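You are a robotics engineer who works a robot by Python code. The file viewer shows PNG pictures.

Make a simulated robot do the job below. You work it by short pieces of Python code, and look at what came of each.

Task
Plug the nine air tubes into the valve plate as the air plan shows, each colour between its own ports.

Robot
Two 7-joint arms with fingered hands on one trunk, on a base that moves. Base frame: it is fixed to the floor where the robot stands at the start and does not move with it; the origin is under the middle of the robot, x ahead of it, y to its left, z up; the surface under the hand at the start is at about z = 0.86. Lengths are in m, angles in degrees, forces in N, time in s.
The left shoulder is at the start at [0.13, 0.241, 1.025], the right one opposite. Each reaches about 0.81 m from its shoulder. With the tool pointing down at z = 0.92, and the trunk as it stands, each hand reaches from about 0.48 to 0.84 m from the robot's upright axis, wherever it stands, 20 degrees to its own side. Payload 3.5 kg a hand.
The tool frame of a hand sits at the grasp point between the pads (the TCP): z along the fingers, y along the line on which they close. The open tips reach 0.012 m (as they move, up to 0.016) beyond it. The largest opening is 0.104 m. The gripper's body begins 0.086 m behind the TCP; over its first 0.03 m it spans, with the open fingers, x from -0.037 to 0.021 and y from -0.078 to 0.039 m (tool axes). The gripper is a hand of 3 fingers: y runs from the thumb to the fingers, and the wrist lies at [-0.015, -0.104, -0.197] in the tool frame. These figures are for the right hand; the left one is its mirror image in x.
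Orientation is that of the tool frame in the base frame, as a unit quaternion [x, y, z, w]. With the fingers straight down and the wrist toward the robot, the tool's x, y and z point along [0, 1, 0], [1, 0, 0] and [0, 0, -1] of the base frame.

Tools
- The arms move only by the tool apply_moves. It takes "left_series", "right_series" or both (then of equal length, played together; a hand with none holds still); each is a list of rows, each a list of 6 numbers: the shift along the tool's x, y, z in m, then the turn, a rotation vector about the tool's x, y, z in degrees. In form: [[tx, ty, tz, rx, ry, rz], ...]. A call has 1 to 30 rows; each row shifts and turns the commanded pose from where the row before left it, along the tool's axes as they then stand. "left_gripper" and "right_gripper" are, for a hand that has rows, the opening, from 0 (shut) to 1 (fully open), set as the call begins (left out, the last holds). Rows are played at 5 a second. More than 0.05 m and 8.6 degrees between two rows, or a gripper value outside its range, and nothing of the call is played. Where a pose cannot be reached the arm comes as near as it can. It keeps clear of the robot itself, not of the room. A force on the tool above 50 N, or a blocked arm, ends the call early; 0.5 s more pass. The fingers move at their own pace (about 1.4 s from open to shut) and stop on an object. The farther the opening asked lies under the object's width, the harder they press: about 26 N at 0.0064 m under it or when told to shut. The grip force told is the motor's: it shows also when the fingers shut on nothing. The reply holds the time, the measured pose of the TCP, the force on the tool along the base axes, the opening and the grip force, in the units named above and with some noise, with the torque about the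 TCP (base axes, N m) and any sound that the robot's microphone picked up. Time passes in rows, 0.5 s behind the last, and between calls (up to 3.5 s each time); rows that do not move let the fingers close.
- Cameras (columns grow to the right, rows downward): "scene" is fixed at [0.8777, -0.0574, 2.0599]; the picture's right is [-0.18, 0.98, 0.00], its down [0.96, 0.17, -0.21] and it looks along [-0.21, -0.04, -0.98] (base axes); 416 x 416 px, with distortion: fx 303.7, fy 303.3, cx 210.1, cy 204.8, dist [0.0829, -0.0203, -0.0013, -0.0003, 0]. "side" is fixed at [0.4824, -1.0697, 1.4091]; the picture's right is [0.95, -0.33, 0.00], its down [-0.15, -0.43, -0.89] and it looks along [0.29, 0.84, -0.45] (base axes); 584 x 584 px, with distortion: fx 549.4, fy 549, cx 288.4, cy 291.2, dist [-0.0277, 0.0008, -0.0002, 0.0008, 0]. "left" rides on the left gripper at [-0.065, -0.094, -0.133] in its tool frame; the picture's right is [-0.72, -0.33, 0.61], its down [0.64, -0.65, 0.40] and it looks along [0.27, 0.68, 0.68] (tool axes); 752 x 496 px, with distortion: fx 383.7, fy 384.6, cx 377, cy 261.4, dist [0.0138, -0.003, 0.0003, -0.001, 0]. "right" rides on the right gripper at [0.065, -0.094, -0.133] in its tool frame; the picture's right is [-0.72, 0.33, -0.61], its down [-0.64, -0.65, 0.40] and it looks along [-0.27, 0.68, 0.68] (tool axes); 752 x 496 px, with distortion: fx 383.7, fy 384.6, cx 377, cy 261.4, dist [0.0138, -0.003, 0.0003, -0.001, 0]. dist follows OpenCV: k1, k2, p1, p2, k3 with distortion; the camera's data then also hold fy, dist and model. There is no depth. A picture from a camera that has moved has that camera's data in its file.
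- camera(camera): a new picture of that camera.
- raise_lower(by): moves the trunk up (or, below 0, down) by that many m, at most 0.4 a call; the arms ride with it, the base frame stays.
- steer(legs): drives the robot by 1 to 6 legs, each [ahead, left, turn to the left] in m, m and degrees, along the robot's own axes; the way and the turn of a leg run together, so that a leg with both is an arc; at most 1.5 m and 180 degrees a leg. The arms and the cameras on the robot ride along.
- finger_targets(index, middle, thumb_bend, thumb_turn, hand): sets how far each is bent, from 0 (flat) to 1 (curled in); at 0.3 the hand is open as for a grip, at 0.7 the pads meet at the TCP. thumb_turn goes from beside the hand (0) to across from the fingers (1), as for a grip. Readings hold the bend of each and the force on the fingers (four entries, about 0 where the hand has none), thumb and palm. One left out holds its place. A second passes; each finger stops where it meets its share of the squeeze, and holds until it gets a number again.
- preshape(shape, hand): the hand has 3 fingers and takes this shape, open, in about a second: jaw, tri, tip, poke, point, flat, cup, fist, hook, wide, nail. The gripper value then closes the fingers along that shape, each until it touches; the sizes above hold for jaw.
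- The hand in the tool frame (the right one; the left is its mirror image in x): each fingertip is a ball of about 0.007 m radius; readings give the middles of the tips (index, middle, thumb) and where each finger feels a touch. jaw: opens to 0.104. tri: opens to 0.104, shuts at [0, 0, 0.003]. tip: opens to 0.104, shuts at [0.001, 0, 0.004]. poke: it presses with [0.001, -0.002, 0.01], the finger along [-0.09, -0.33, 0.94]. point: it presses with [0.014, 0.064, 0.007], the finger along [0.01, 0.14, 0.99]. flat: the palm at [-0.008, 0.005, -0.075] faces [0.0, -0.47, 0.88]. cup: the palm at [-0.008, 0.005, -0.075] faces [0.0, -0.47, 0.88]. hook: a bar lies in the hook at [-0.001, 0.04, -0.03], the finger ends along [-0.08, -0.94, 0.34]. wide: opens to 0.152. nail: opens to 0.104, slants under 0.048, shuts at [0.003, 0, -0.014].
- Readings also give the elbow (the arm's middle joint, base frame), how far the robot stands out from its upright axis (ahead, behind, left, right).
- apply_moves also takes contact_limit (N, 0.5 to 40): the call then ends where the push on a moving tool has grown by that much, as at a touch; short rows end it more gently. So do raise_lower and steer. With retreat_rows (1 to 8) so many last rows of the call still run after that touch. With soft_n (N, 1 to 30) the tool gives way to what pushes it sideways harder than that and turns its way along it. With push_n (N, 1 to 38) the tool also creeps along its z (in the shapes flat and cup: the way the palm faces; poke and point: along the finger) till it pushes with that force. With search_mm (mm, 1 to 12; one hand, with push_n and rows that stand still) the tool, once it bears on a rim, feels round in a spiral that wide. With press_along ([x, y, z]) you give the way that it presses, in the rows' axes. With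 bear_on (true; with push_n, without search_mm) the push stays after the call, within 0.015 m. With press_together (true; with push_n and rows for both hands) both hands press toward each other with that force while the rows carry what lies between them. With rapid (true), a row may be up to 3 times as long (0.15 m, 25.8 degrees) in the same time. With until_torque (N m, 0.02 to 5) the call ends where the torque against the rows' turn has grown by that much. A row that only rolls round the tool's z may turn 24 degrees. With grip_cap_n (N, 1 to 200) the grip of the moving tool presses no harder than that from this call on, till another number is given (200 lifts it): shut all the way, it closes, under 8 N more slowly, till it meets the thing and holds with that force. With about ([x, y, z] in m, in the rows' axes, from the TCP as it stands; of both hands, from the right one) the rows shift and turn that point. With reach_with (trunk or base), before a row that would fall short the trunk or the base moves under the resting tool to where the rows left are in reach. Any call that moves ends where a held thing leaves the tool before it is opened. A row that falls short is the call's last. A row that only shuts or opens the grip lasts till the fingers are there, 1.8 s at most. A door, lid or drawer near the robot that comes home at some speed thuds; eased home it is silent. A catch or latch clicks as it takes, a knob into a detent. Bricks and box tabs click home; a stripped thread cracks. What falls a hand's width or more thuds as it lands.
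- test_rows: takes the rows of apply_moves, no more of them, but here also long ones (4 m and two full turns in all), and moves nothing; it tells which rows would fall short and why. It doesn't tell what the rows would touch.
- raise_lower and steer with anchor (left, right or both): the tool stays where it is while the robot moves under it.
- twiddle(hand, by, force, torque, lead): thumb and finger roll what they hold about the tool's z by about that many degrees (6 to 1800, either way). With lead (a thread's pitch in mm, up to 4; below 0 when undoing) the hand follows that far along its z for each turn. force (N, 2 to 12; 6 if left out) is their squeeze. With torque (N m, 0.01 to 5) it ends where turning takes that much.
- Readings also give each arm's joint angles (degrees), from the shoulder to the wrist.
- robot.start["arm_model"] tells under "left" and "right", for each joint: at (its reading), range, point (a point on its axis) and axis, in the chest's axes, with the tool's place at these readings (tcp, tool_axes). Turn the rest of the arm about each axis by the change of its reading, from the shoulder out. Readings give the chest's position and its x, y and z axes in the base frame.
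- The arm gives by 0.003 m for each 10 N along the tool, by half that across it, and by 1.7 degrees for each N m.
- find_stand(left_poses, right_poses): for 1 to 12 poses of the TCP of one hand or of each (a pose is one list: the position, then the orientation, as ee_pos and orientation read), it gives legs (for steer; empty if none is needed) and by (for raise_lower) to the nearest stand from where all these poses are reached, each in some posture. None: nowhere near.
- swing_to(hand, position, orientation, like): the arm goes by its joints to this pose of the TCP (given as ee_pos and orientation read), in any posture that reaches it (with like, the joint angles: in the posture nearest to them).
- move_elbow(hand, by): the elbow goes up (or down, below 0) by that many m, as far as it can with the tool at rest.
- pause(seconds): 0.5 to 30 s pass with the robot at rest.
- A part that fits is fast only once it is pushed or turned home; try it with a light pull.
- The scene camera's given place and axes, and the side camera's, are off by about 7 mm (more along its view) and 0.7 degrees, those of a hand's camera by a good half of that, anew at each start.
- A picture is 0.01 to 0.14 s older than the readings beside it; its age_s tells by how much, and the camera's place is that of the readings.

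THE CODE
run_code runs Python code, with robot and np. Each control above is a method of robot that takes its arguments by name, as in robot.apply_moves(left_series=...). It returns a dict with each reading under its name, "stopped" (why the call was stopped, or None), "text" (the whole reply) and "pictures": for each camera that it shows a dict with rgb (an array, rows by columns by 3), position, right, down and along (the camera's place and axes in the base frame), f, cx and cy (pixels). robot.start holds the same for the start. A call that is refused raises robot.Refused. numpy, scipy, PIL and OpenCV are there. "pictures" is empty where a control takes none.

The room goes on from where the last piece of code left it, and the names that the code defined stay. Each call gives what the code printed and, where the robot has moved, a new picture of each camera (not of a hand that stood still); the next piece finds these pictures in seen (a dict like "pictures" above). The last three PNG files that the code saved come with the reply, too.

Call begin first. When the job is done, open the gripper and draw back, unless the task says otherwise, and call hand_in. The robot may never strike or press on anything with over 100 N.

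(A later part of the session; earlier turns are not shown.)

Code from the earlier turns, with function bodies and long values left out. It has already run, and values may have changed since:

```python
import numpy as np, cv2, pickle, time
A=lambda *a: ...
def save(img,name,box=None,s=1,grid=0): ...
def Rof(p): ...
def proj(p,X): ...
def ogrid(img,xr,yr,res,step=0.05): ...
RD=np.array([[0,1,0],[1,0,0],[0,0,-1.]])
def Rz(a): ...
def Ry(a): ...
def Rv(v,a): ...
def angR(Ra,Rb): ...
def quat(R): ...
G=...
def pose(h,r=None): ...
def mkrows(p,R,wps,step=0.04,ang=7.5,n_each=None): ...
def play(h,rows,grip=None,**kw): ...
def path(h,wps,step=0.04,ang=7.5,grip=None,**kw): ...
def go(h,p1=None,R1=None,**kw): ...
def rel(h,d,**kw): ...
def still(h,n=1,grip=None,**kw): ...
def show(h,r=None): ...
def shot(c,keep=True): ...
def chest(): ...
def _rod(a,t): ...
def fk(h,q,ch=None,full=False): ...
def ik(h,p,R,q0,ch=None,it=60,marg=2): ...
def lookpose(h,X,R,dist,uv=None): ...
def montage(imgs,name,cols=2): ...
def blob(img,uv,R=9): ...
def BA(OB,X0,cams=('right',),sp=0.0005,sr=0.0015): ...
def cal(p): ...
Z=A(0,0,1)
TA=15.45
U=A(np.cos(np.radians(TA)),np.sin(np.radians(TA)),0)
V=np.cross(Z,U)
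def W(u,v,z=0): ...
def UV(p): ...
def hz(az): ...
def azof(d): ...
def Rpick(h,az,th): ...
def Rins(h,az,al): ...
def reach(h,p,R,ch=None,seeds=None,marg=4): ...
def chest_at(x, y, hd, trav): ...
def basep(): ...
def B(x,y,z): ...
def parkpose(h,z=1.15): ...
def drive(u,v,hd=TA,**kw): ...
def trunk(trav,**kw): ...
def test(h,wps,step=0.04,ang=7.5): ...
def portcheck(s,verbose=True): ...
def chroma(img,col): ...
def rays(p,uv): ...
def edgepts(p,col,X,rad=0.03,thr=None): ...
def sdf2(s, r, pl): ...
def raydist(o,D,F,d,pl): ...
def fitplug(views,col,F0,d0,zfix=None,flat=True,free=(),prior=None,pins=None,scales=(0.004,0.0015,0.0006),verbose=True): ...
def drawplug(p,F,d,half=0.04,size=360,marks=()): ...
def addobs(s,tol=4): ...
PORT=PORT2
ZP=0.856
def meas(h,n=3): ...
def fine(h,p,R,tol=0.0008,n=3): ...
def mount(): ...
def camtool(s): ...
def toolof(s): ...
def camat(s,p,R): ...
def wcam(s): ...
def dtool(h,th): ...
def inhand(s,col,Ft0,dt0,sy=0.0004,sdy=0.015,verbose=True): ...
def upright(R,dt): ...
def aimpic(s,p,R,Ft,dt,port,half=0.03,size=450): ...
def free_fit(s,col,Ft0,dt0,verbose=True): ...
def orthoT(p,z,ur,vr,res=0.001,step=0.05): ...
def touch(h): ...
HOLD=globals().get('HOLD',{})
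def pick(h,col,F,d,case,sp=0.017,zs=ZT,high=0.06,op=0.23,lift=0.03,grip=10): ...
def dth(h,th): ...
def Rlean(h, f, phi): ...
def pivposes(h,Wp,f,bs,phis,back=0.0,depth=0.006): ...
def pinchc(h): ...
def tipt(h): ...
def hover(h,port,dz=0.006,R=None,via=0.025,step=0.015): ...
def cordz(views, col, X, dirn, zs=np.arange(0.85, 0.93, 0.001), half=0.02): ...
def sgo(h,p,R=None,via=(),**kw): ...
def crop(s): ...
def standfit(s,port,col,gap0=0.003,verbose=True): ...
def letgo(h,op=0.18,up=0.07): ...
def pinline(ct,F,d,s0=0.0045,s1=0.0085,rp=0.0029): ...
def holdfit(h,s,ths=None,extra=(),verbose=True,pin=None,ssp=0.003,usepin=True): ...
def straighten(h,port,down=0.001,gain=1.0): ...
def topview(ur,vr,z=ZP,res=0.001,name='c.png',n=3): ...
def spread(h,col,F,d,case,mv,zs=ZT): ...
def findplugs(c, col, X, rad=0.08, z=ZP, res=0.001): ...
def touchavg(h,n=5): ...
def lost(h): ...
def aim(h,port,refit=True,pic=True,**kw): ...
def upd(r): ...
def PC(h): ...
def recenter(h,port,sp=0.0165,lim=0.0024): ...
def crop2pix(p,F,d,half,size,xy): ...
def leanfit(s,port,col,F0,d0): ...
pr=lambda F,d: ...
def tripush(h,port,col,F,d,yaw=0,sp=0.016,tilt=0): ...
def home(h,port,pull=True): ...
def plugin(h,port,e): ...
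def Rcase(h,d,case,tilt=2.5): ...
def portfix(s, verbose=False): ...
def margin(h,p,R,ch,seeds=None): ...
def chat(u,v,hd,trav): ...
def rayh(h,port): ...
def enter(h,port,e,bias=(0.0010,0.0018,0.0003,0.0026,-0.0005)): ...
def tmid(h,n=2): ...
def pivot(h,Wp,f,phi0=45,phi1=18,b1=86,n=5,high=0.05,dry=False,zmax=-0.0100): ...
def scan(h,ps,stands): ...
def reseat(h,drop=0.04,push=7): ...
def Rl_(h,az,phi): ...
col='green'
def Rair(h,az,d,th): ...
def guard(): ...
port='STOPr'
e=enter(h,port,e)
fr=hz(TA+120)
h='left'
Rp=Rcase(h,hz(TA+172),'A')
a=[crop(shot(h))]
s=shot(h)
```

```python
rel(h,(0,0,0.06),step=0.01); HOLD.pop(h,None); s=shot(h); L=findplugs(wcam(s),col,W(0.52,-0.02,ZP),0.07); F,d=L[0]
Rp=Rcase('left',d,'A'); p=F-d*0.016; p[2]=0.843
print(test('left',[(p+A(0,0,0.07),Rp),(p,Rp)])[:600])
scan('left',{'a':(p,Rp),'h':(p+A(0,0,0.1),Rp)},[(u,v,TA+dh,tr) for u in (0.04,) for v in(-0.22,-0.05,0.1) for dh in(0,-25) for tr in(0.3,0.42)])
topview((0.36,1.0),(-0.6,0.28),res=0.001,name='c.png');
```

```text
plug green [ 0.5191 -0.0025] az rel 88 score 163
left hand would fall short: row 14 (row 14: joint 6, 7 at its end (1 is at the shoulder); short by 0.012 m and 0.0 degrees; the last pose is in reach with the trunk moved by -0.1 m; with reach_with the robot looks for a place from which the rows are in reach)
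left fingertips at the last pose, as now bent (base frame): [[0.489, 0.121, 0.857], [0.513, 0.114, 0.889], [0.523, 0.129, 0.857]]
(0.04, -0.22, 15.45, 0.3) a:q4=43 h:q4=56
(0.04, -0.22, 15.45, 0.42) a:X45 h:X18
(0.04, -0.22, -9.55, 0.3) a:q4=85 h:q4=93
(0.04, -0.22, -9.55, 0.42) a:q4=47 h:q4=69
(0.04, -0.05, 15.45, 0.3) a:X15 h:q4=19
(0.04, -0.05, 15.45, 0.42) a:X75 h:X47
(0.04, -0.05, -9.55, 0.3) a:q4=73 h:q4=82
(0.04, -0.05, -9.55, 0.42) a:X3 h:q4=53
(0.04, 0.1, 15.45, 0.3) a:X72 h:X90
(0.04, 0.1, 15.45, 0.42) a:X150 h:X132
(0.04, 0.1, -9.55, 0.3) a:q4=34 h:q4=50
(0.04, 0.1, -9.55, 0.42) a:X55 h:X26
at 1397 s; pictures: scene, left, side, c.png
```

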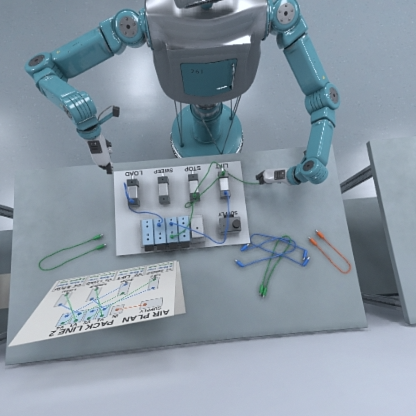

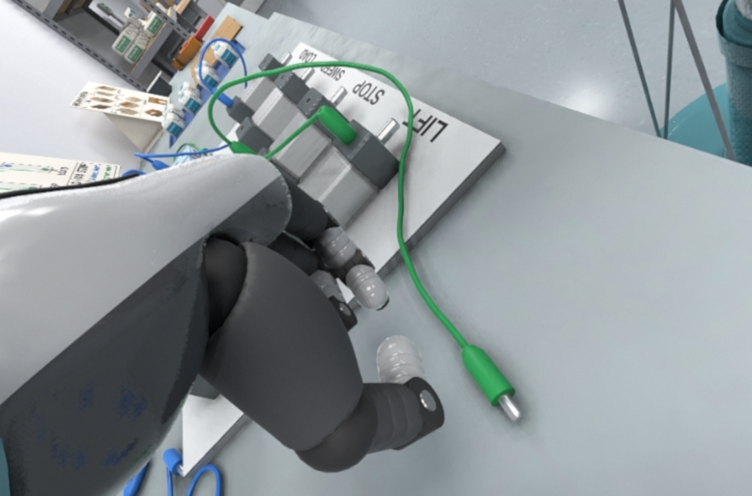

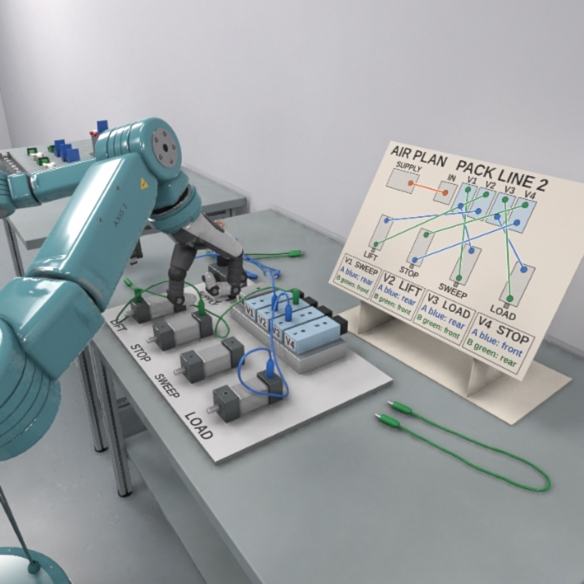

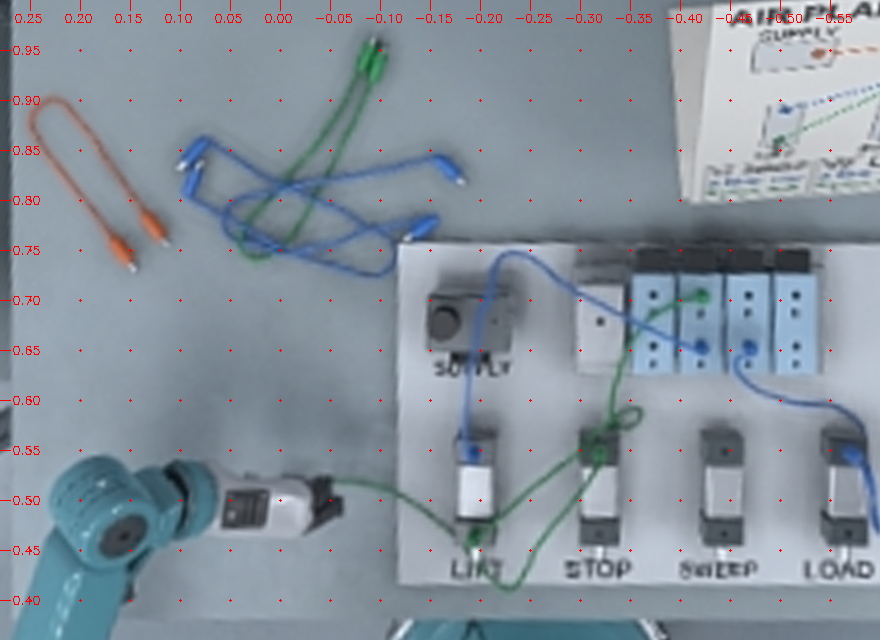

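```python
rel(h,(0,0,0.06),step=0.02)
drive(0.03,-0.22,hd=TA-15,anchor='left'); trunk(0.27,anchor='left')
print(test('left',[(p+A(0,0,0.07),Rp),(p-A(0,0,0.003),Rp)])[:300])
sgo(h,p+A(0,0,0.09),Rp,step=0.02,ang=6); show(h); print(UV(A(G['st']['left_elbow'])),UV(pose('right')[0]))
```

```text
base [ 0.0252 -0.2165] 0.4
every row is in reach
left fingertips at the last pose, as now bent (base frame): [[0.489, 0.119, 0.854], [0.514, 0.113, 0.886], [0.523, 0.128, 0.854]]
left t 1406.7 p [0.5053, 0.1213, 0.932] F [0.7, -0.8, -0.4] T [-0.01, -0.03, -0.01] w 0.0189 ff [0.1, 0.0, 0.1, 0.1, 0.0, 0.0] q [87.9, 50.4, -82.1, 82.3, 113.2, -115.5, -128.5]
[0.4224 0.1463 1.1341] [ 0.3611 -0.6834  1.0482]
at 1407 s; pictures: scene, right, left, side
```

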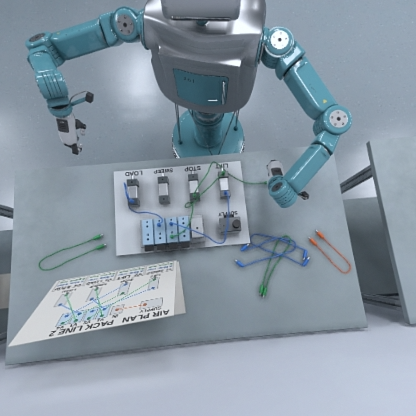

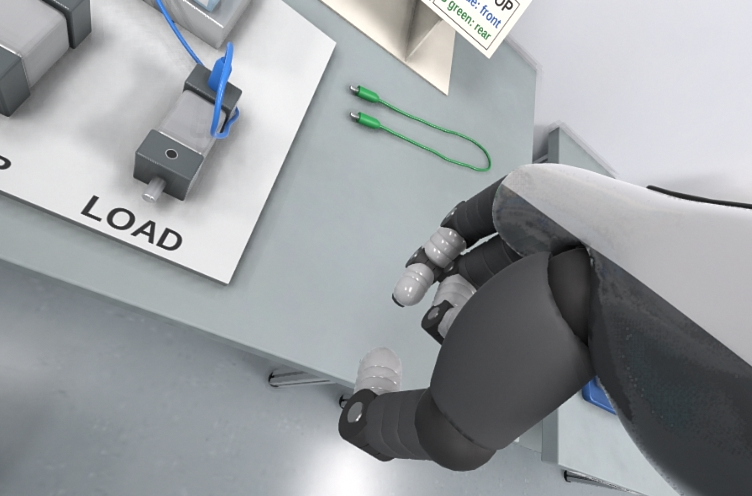

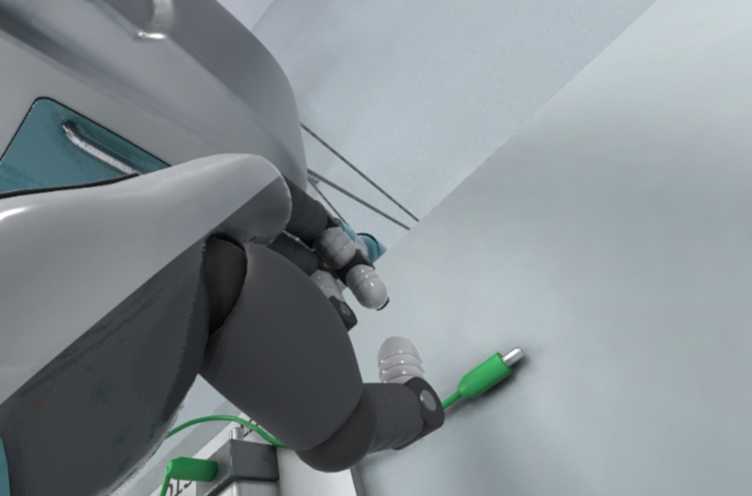

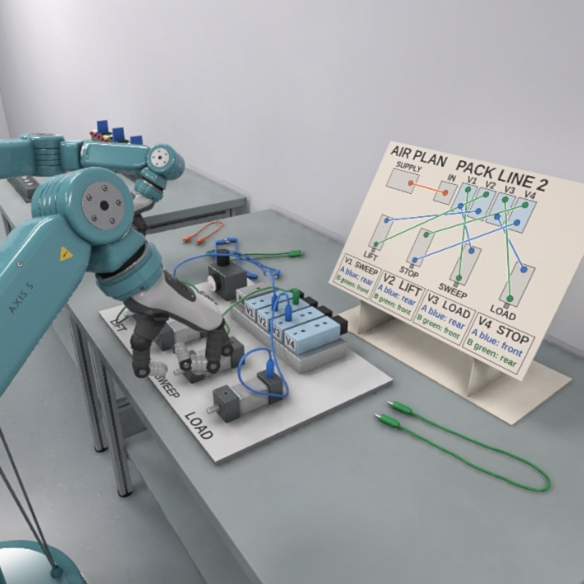

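```python
sgo('right',B(0.44,-0.36,1.18),step=0.03)
s=shot(h); L=findplugs(wcam(s),col,F,0.05); F,d=L[0]
pick(h,col,F,d,'A',sp=0.0155); print(tmid(h,3)*1000)
p,R=pose(h)
sgo(h,W(0.50,-0.13,1.10),Rcase(h,hz(TA+150),'A'),via=[(p+A(0,0,0.08),R)],step=0.015,ang=5); touch(h)
drive(-0.02,-0.45,anchor='left'); trunk(0.30,anchor='left')
sgo(h,W(0.47,-0.47,1.10),Rcase(h,-V,'A'),via=[(W(0.44,-0.30,1.17),Rcase(h,hz(TA+205),'A'))],step=0.015,ang=5); touch(h)
drive(-0.02,-0.66,anchor='left'); print(UV(pose('right')[0]))
F,d=holdfit(h,shot(h),ths=[-10,0,10],usepin=False); print(tmid(h,3)*1000)
topview((0.36,1.0),(-0.8,0.1),res=0.001,name='c.png');
```

```text
plug green [ 0.5195 -0.0012] az rel 89 score 143
  (touch)
  touch z 0.8435 expected 0.842
  w 0.0236 ff [0.1, 0.0, 0.0, 0.0, 1.4] F [-0.4, -0.5, 0.5] tips [[-2.0, 18.8, -14.0], [-2.0, -19.8, -15.4]] touch [None, None, [0.8, -20.6, -7.1]]
  w 0.0077 ff [7.5, 0.1, 0.1, 0.0, 6.9] F [-0.1, 1.4, 2.3] tips [[-2.5, 10.0, -13.8], [-3.5, -12.7, -16.0]] touch [[-4.2, 5.1, -13.1], None, [-2.0, -8.6, -14.4]]
  in tool F [-19.   -2.7 -13.7] d [-0.999 -0.04  -0.003] pinch at 16.0 mm
  w 0.0066 ff [9.7, 0.1, 0.1, 0.0, 9.7] F [-0.6, -0.5, -0.6] tips [[-3.1, 8.6, -14.0], [-2.5, -12.6, -16.2]] touch [[-3.5, 4.7, -13.0], None, [-2.2, -6.7, -14.9]]
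[ -2.4667  -1.     -14.6833]
  w 0.0067 ff [9.3, 0.0, 0.1, 0.0, 9.2] F [0.3, 1.2, -0.2] tips [[-3.1, 8.6, -14.0], [-2.9, -12.8, -15.2]] touch [[-2.8, 5.4, -13.0], None, [-3.1, -7.5, -15.2]]
base [-0.0191 -0.4525] 15.6
  w 0.0064 ff [9.3, 0.0, 0.0, 0.0, 9.4] F [-0.9, -0.4, 0.1] tips [[-3.1, 8.6, -14.0], [-2.2, -13.3, -14.5]] touch [[-3.0, 5.6, -13.2], None, [-2.9, -8.0, -14.7]]
base [-0.0202 -0.6622] 15.7
[ 0.4183 -1.0171  1.2055]
  hold d [-1.    0.08  0.04] th 2.0 sp 15.6 off [-0.1 -0.5 -2.7] tip [-30.7  -0.4 -16.3] score 45 
[ -2.85  -1.3  -14.65]
at 1444 s; pictures: scene, right, left, side, a.png, c.png
```

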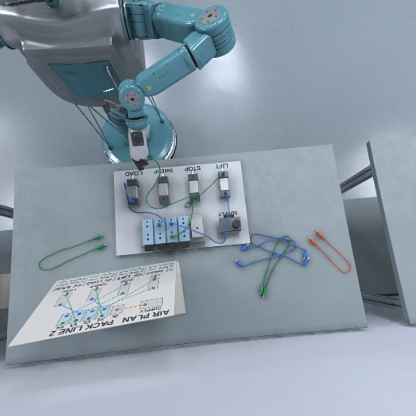

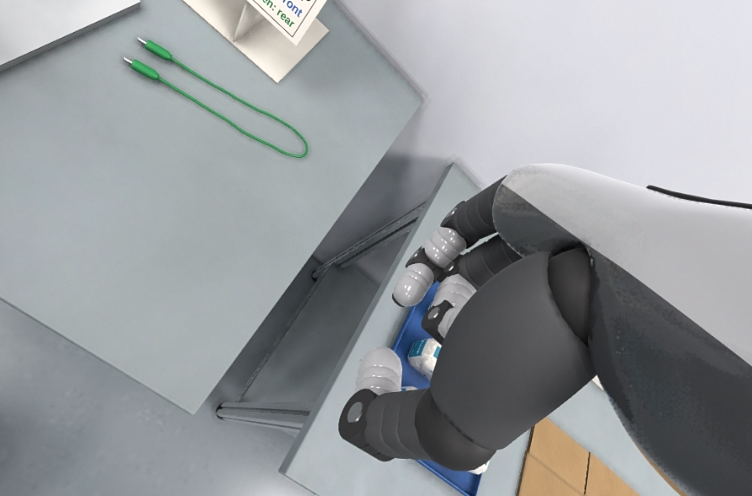

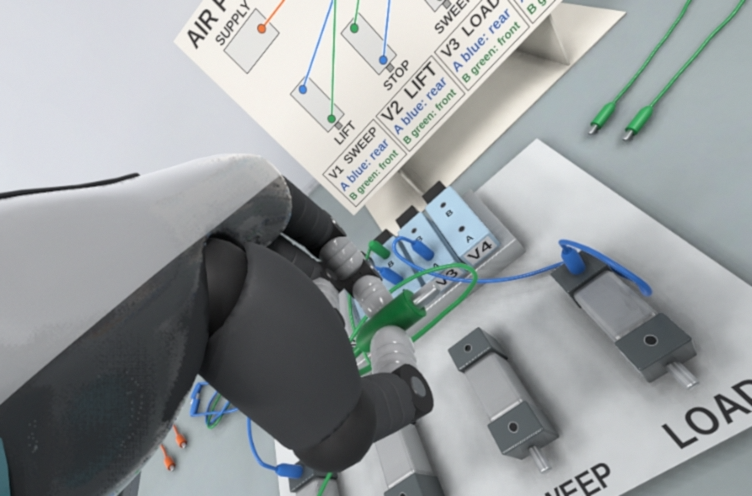

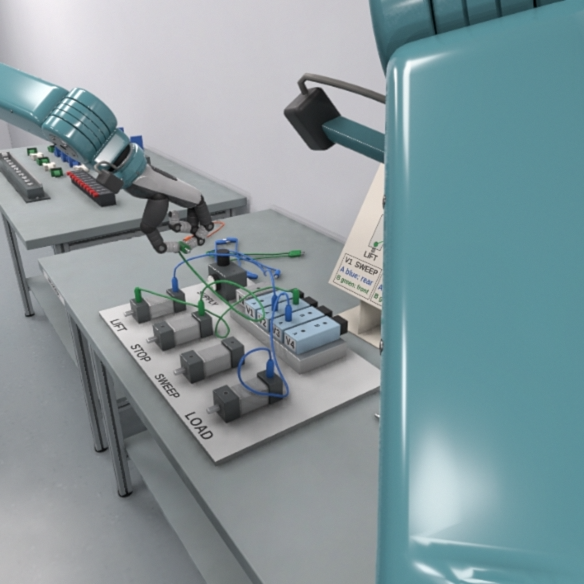

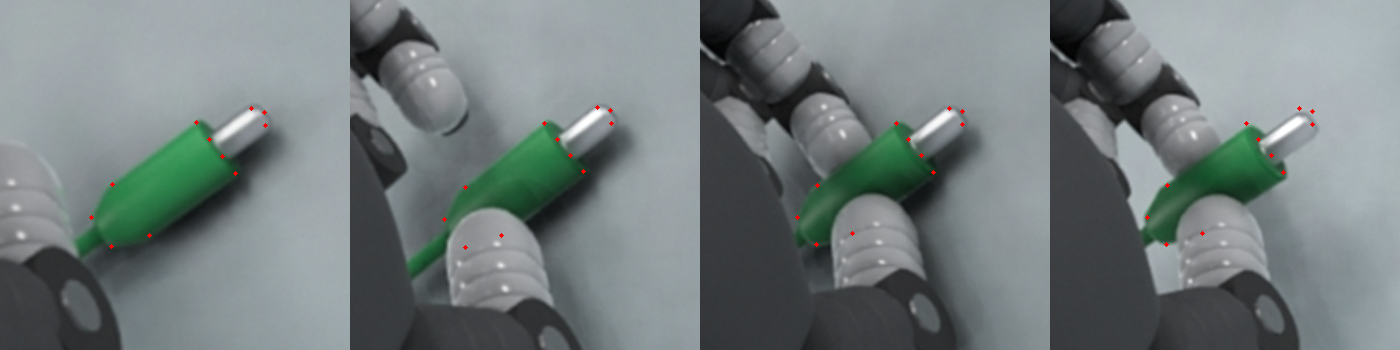

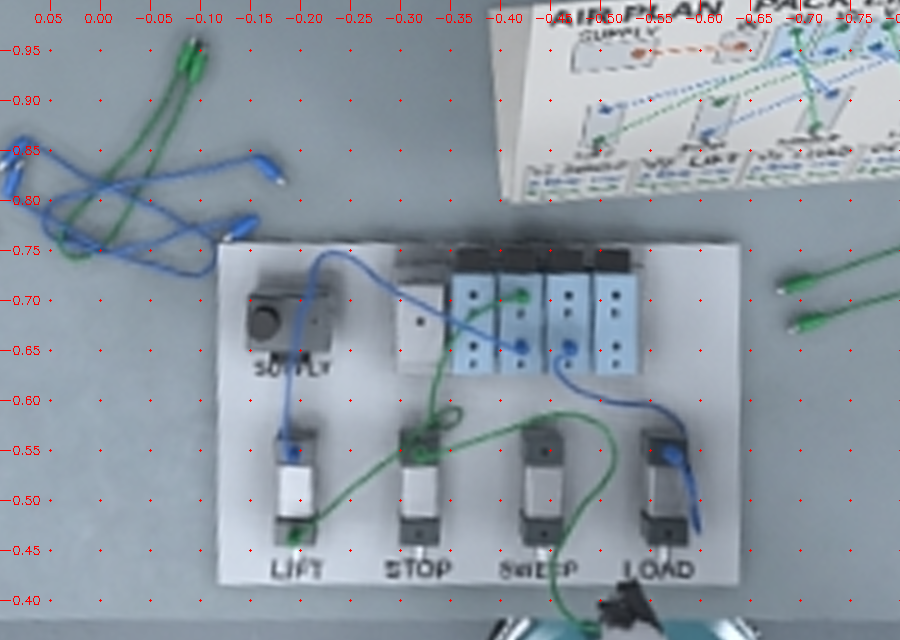

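```python
HOLD[h].update(th=0.0,sp=0.0158)
pivot(h,PORT['LOADf']+V*0.020,-V)
```

```text
off target left 0.0044 0.3
  pivot 0:x4.5,z-14.5,g10 14:x4.0,z-14.4,g9 27:x4.2,z-12.8,g9 41:x3.1,z-12.0,g9 54:x2.1,z-10.8,g10 68:x1.7,z-10.3,g10 free z-11.8
  hold d [-0.62 -0.02  0.78] th 51.5 sp 16.5 off [ 2.8 -0.7  2.2] tip [-17.9  -3.5  10.1] score 139 pin 11.0/-0.20*
at 1461 s; pictures: scene, left, side, b.png
```

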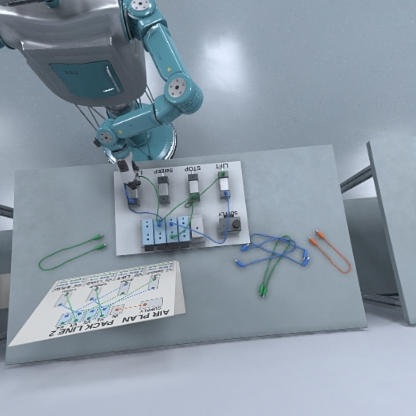

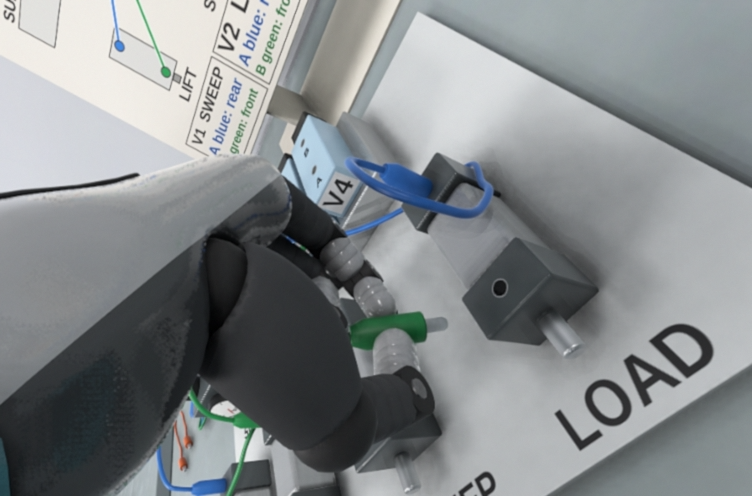

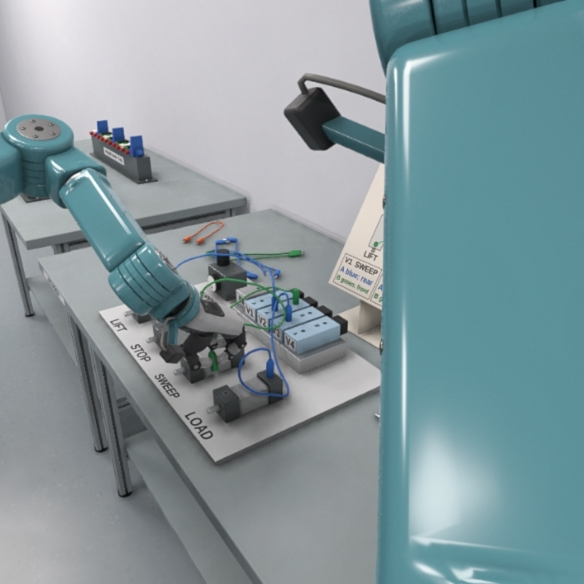

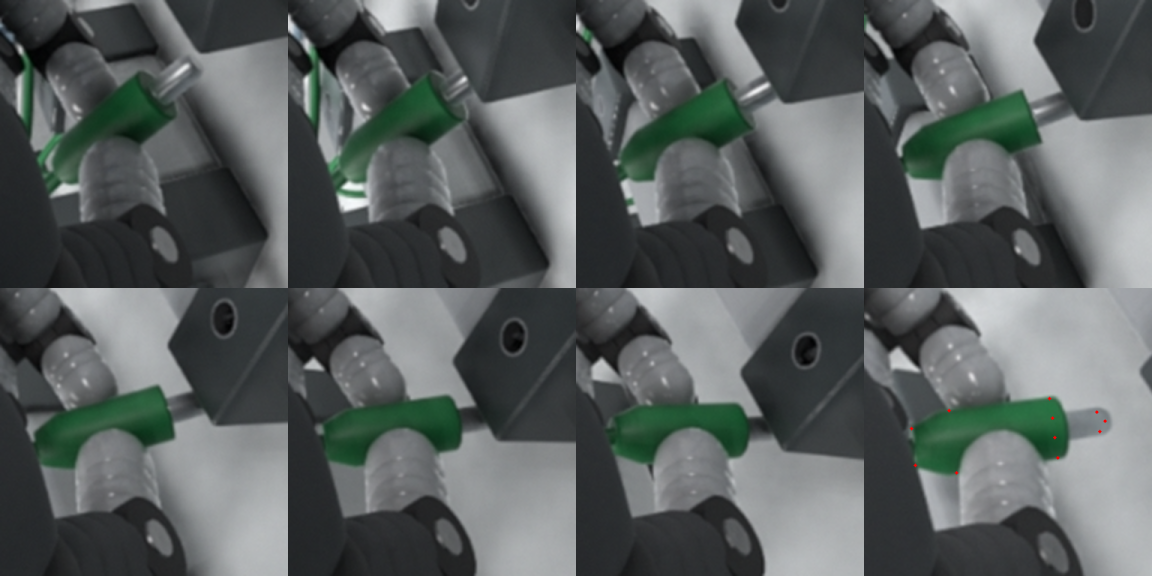

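```python
port='V4B'; p,R=pose(h)
sgo(h,W(0.60,-0.53,1.10),R,via=[(p+A(0,0,0.08),R)],step=0.015)
drive(0.06,-0.66,anchor='left'); trunk(0.23,anchor='left'); print(UV(pose('right')[0]))
sgo(h,W(0.70,-0.51,1.04),R,step=0.015); holdfit(h,shot(h))
hover(h,port,dz=0.010,via=0.03); e=aim(h,port); print(tmid(h,2)*1000)
```

```text
base [ 0.0595 -0.6573] 15.4
[ 0.4968 -1.0152  1.1351]
  hold d [-0.7  -0.02  0.72] th 45.8 sp 16.8 off [ 2.6 -0.6  2.5] tip [-20.5  -3.4   8.7] score 148 pin 8.4/-0.20*
  tip-port [-0.9 -0.9  8.6] lean [-1.  -1.3] th 44 sp 17.0 off 4.0 ports 4 True Fz 0.1
[ -3.025  -2.1   -12.   ]
at 1475 s; pictures: scene, right, left, side, a.png
```

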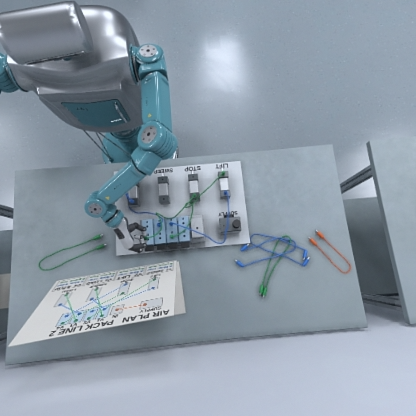

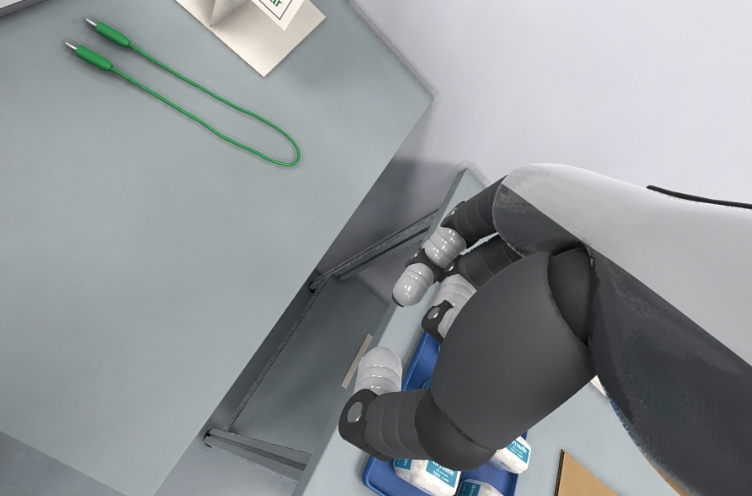

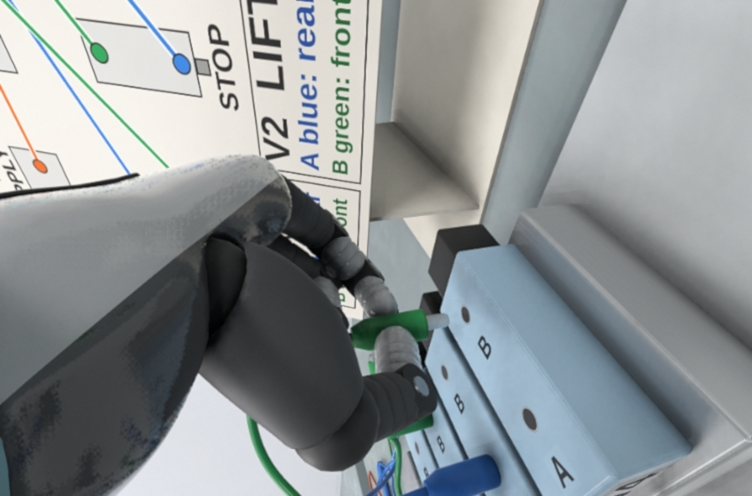

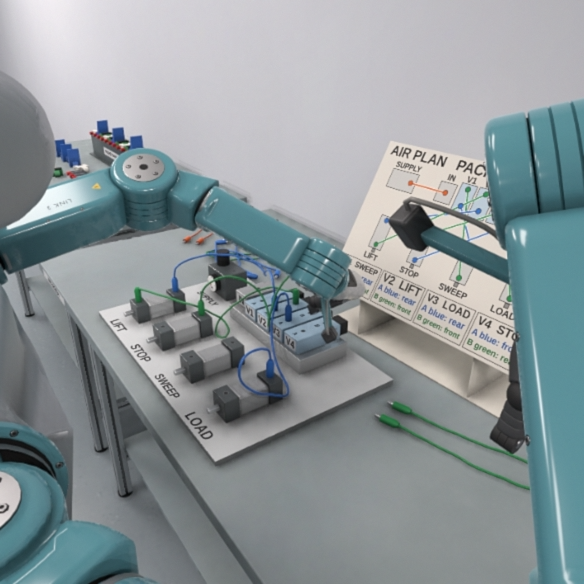

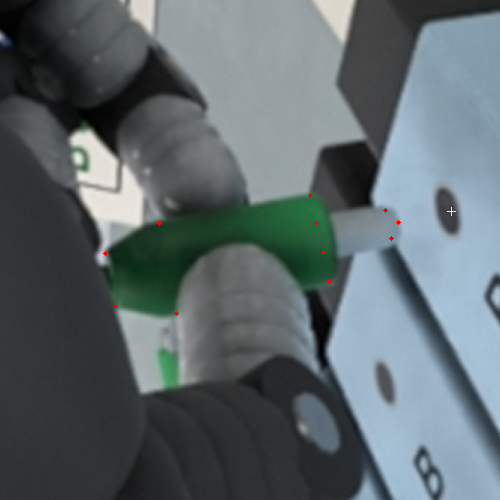

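```python
e=enter(h,port,e); print(G['bias'][-1])
home(h,port)
```

```text
tip-port [0.6 1.  4.5] lean [-0.3 -0.3] th 45 sp 17.1 off 4.0 ports 4 True Fz -0.3
  tip-port [ 0.2 -0.1 -3.2] lean [-2.3 -2.3] th 44 sp 16.1 off 4.1 ports 2 False Fz 0.4
  tip-port [ 1.4  1.5 -4.5] lean [1.1 1.6] th 47 sp 15.6 off 4.0 ports 2 False Fz 4.5
  w 0.0048 ff [10.5, 0.0, 0.1, 0.1, 10.2] F [0.1, -0.3, 4.5] tips [[-3.5, 9.4, -13.0], [-1.9, -13.2, -14.7]] touch [[-2.1, 4.4, -8.9], None, [-2.2, -7.8, -11.2]]
('left', 'V4B', np.float64(-0.0), np.float64(-0.2))
  >> heard: snap
  F[0.7, 1.2, 8.6] gap 5.2 lean [-0.  1.] sp 15.6 off 3.7
  F[-0.6, -0.8, 10.5] gap 4.6 lean [1. 1.] sp 15.6 off 3.7
  F[-0.7, 0.1, 12.6] gap 4.1 lean [2. 4.] sp 15.0 off 3.5
  F[-0.3, -1.4, 9.4] gap 0.5 lean [2. 3.] sp 15.1 off 3.7
  pull [-2.4, -0.9, -3.9]  standing: gap 0.4 mm xy [0.2 0.1] lean [ 1.2 -1.2]
at 1493 s; pictures: scene, left, side, a.png, b.png
```

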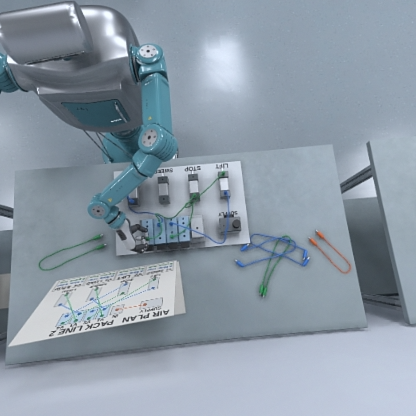

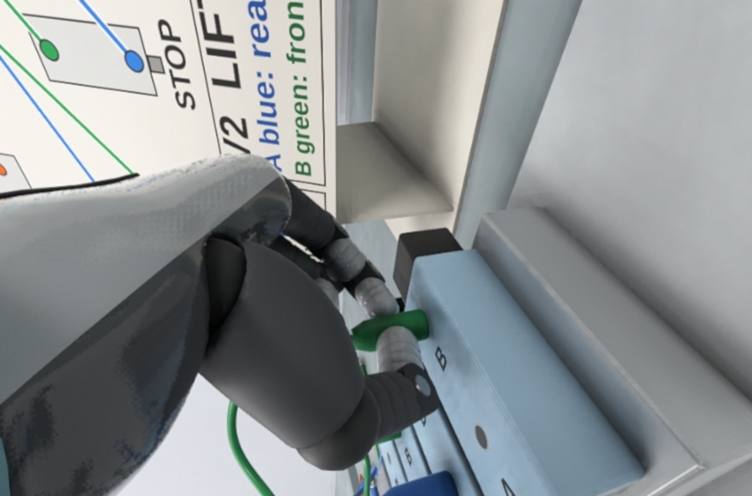

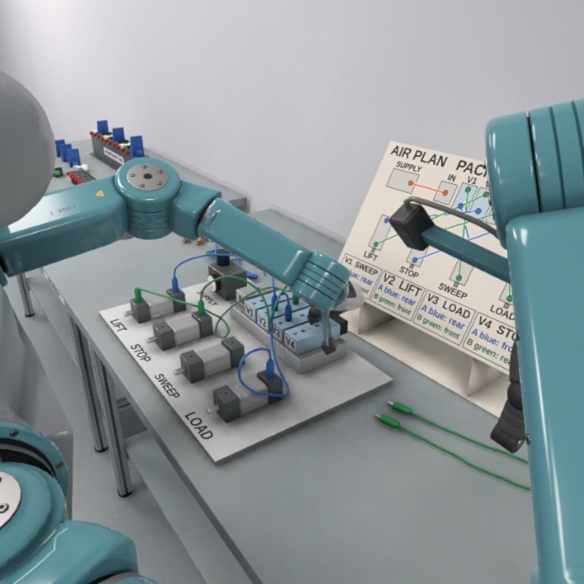

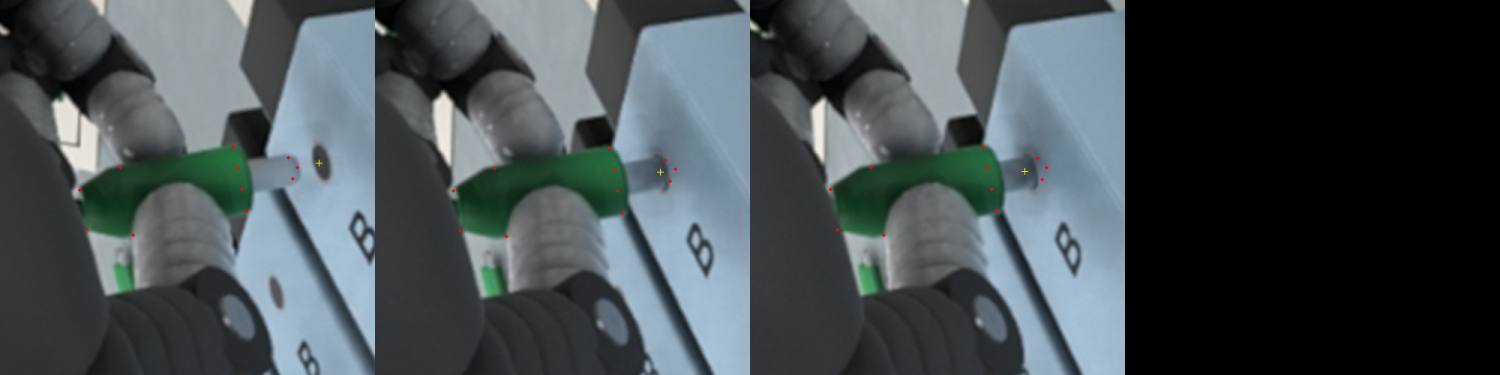

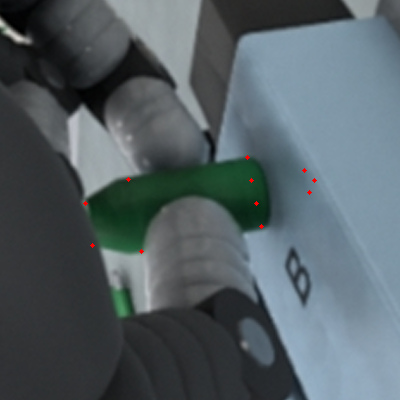

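```python
letgo(h)
sgo(h,W(0.60,-0.40,1.16),Rl_(h,-90,0),via=[(pose(h)[0]+A(0,0,0.07)-U*0.02,pose(h)[1])],step=0.025)
sgo(h,W(0.60,-0.28,1.12),Rl_(h,-90,0),step=0.025)
s=shot(h); save(s['rgb'],'a.png')
topview((0.36,1.0),(-1.0,0.0),res=0.001,name='c.png');
```

```text
w 0.0184 ff [0.1, 0.0, 0.1, 0.1, 0.0] F [-0.6, 0.5, 0.6] tips [[-3.3, 16.9, -12.7], [-3.1, -17.4, -15.4]] touch None
  off target left 0.0053 0.3
at 1503 s; pictures: scene, left, side, a.png, c.png
```

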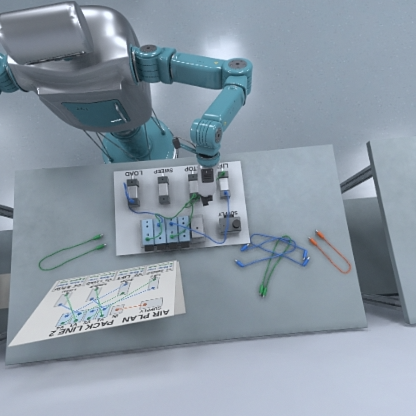

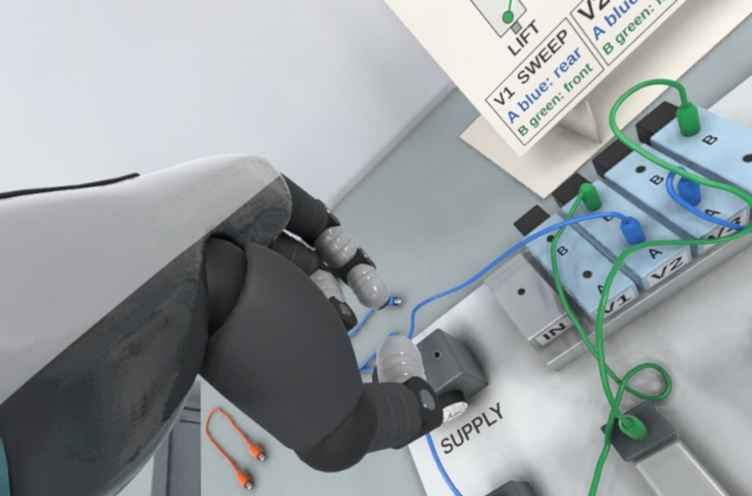

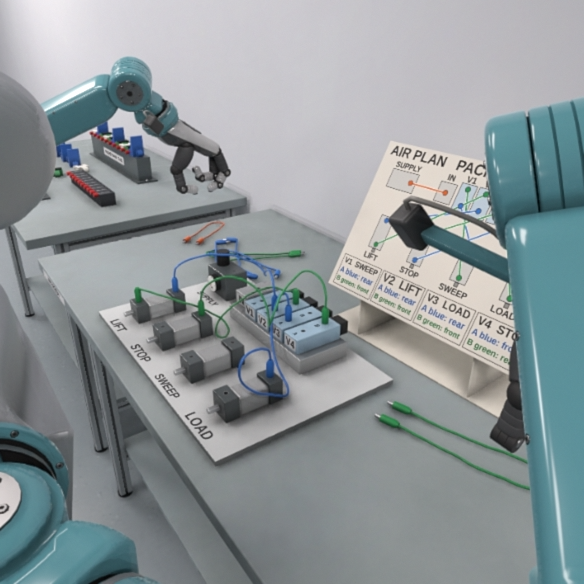

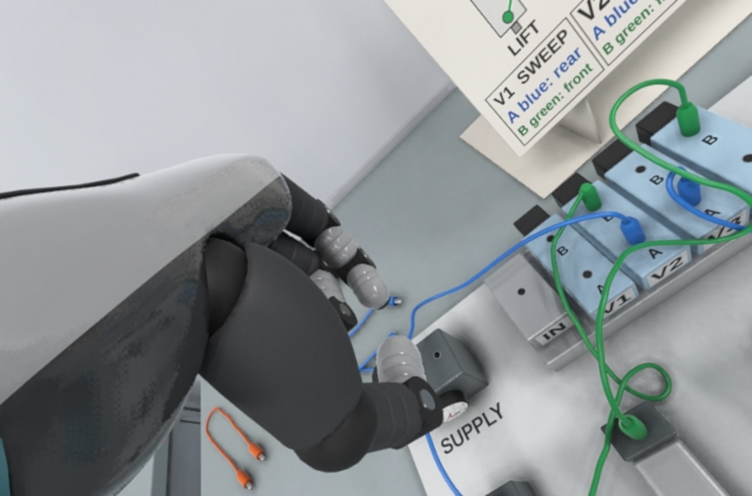

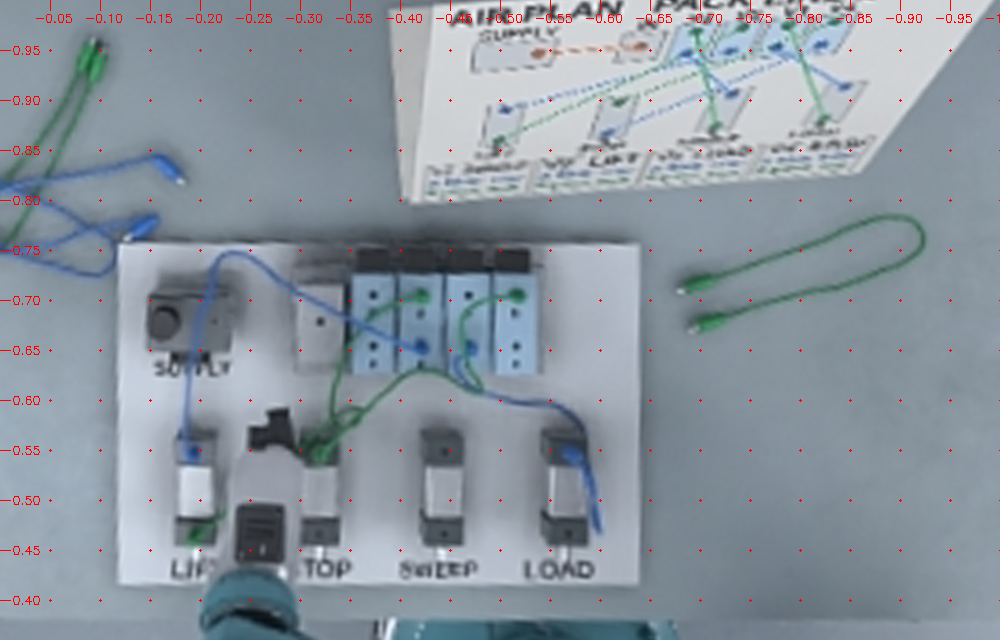

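```python
open('lib29.py','w').write('''
def handmask(h):
    m=np.zeros((496,752),np.uint8)
    P=np.array([(0,200),(130,170),(250,148),(285,165),(345,215),(392,280),(392,310),(365,315),(375,335),(425,335),(450,420),(400,455),(340,478),(290,465),(205,385),(120,496),(0,496)])
    if h=='right': P=np.c_[775-P[:,0],P[:,1]+8]; P[[0,-1],0]=752
    cv2.fillPoly(m,[P.astype(np.int32)],1); return cv2.dilate(m,np.ones((9,9),np.uint8))
def tubemap(views,ur,vr,zr=(0.852,1.06),res=0.002,cols=('green','blue'),name='c.png',k=3,frac=0.8):
    us=np.arange(ur[1],ur[0],-res); vs=np.arange(vr[1],vr[0],-res); zs=np.arange(zr[0],zr[1],res)
    g=np.stack(np.meshgrid(us,vs,zs,indexing='ij'),-1).reshape(-1,3).astype(np.float32); P=g[:,:1]*U+g[:,1:2]*V+g[:,2:]*Z
    hit={c:np.zeros(len(P),np.int8) for c in cols}; vis=np.zeros(len(P),np.int8)
    for c in views:
        Hh,Ww=c['rgb'].shape[:2]; q=(P-c['position'])@Rof(c); uv=np.round(proj(c,P)).astype(int)
        ok=(q[:,2]>0.03)&(np.hypot(q[:,0],q[:,1])<1.3*q[:,2])&(uv[:,0]>=0)&(uv[:,0]<Ww)&(uv[:,1]>=0)&(uv[:,1]<Hh); uv[~ok]=0
        if c['cam'] in('left','right'): ok&=handmask(c['cam'])[uv[:,1],uv[:,0]]==0
        vis+=ok
        for col in cols:
            m=(chroma(c['rgb'],col)>(0.38 if col=='blue' else 0.15)).astype(np.uint8); m=cv2.dilate(m,np.ones((3,3),np.uint8)); hit[col]+=(m[uv[:,1],uv[:,0]]>0)&ok
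    out={}; ims=[]
    for col in cols:
        s=(hit[col]>=k)&(hit[col]>=frac*vis); out[col]=g[s]; vol=s.reshape(len(us),len(vs),len(zs)); n=vol.sum(2); zt=(vol*zs).sum(2)/np.maximum(n,1)
        im=cv2.applyColorMap(np.clip((zt-0.86)/0.17*255,0,255).astype(np.uint8),cv2.COLORMAP_TURBO)[...,::-1].copy(); im[n==0]=255
        im=cv2.resize(im,None,fx=3,fy=3,interpolation=cv2.INTER_NEAREST); im=ogrid(im,ur,vr,res/3,0.05)
        for nme,X in PORT.items():
            x=UV(X); cv2.circle(im,(int((vr[1]-x[1])/res*3),int((ur[1]-x[0])/res*3)),9,(0,0,0),1)
        for j,z in enumerate(np.arange(0.86,1.031,0.02)):
            cc=cv2.applyColorMap(np.uint8([[np.clip((z-0.86)/0.17*255,0,255)]]),cv2.COLORMAP_TURBO)[0,0,::-1].tolist(); cv2.putText(im,'%.2f'%z,(50+j*48,im.shape[0]-8),0,0.5,cc,2)
        cv2.putText(im,col,(60,40),0,0.7,(0,0,0),2); ims.append(im)
    save(np.hstack(ims),name); return out
''')
exec(open('lib29.py').read())
VW=[wcam(shot(h))]
for (u,v,z,az,ph) in [(0.62,-0.38,1.14,-90,0),(0.58,-0.45,1.12,-60,0),(0.55,-0.36,1.10,-100,0),(0.66,-0.44,1.15,-110,10)]:
    sgo(h,W(u,v,z),Rl_(h,az,ph),step=0.03); still(h,1); VW.append(wcam(shot(h)))
VW.append(cal(shot('side',False)))
montage([cv2.resize(c['rgb'],(564,372)) for c in VW[:-1]],'a.png',3)
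TM=tubemap(VW,(0.50,0.78),(-0.64,-0.24))
```

```text
at 1510 s; pictures: scene, left, side, a.png, c.png
```

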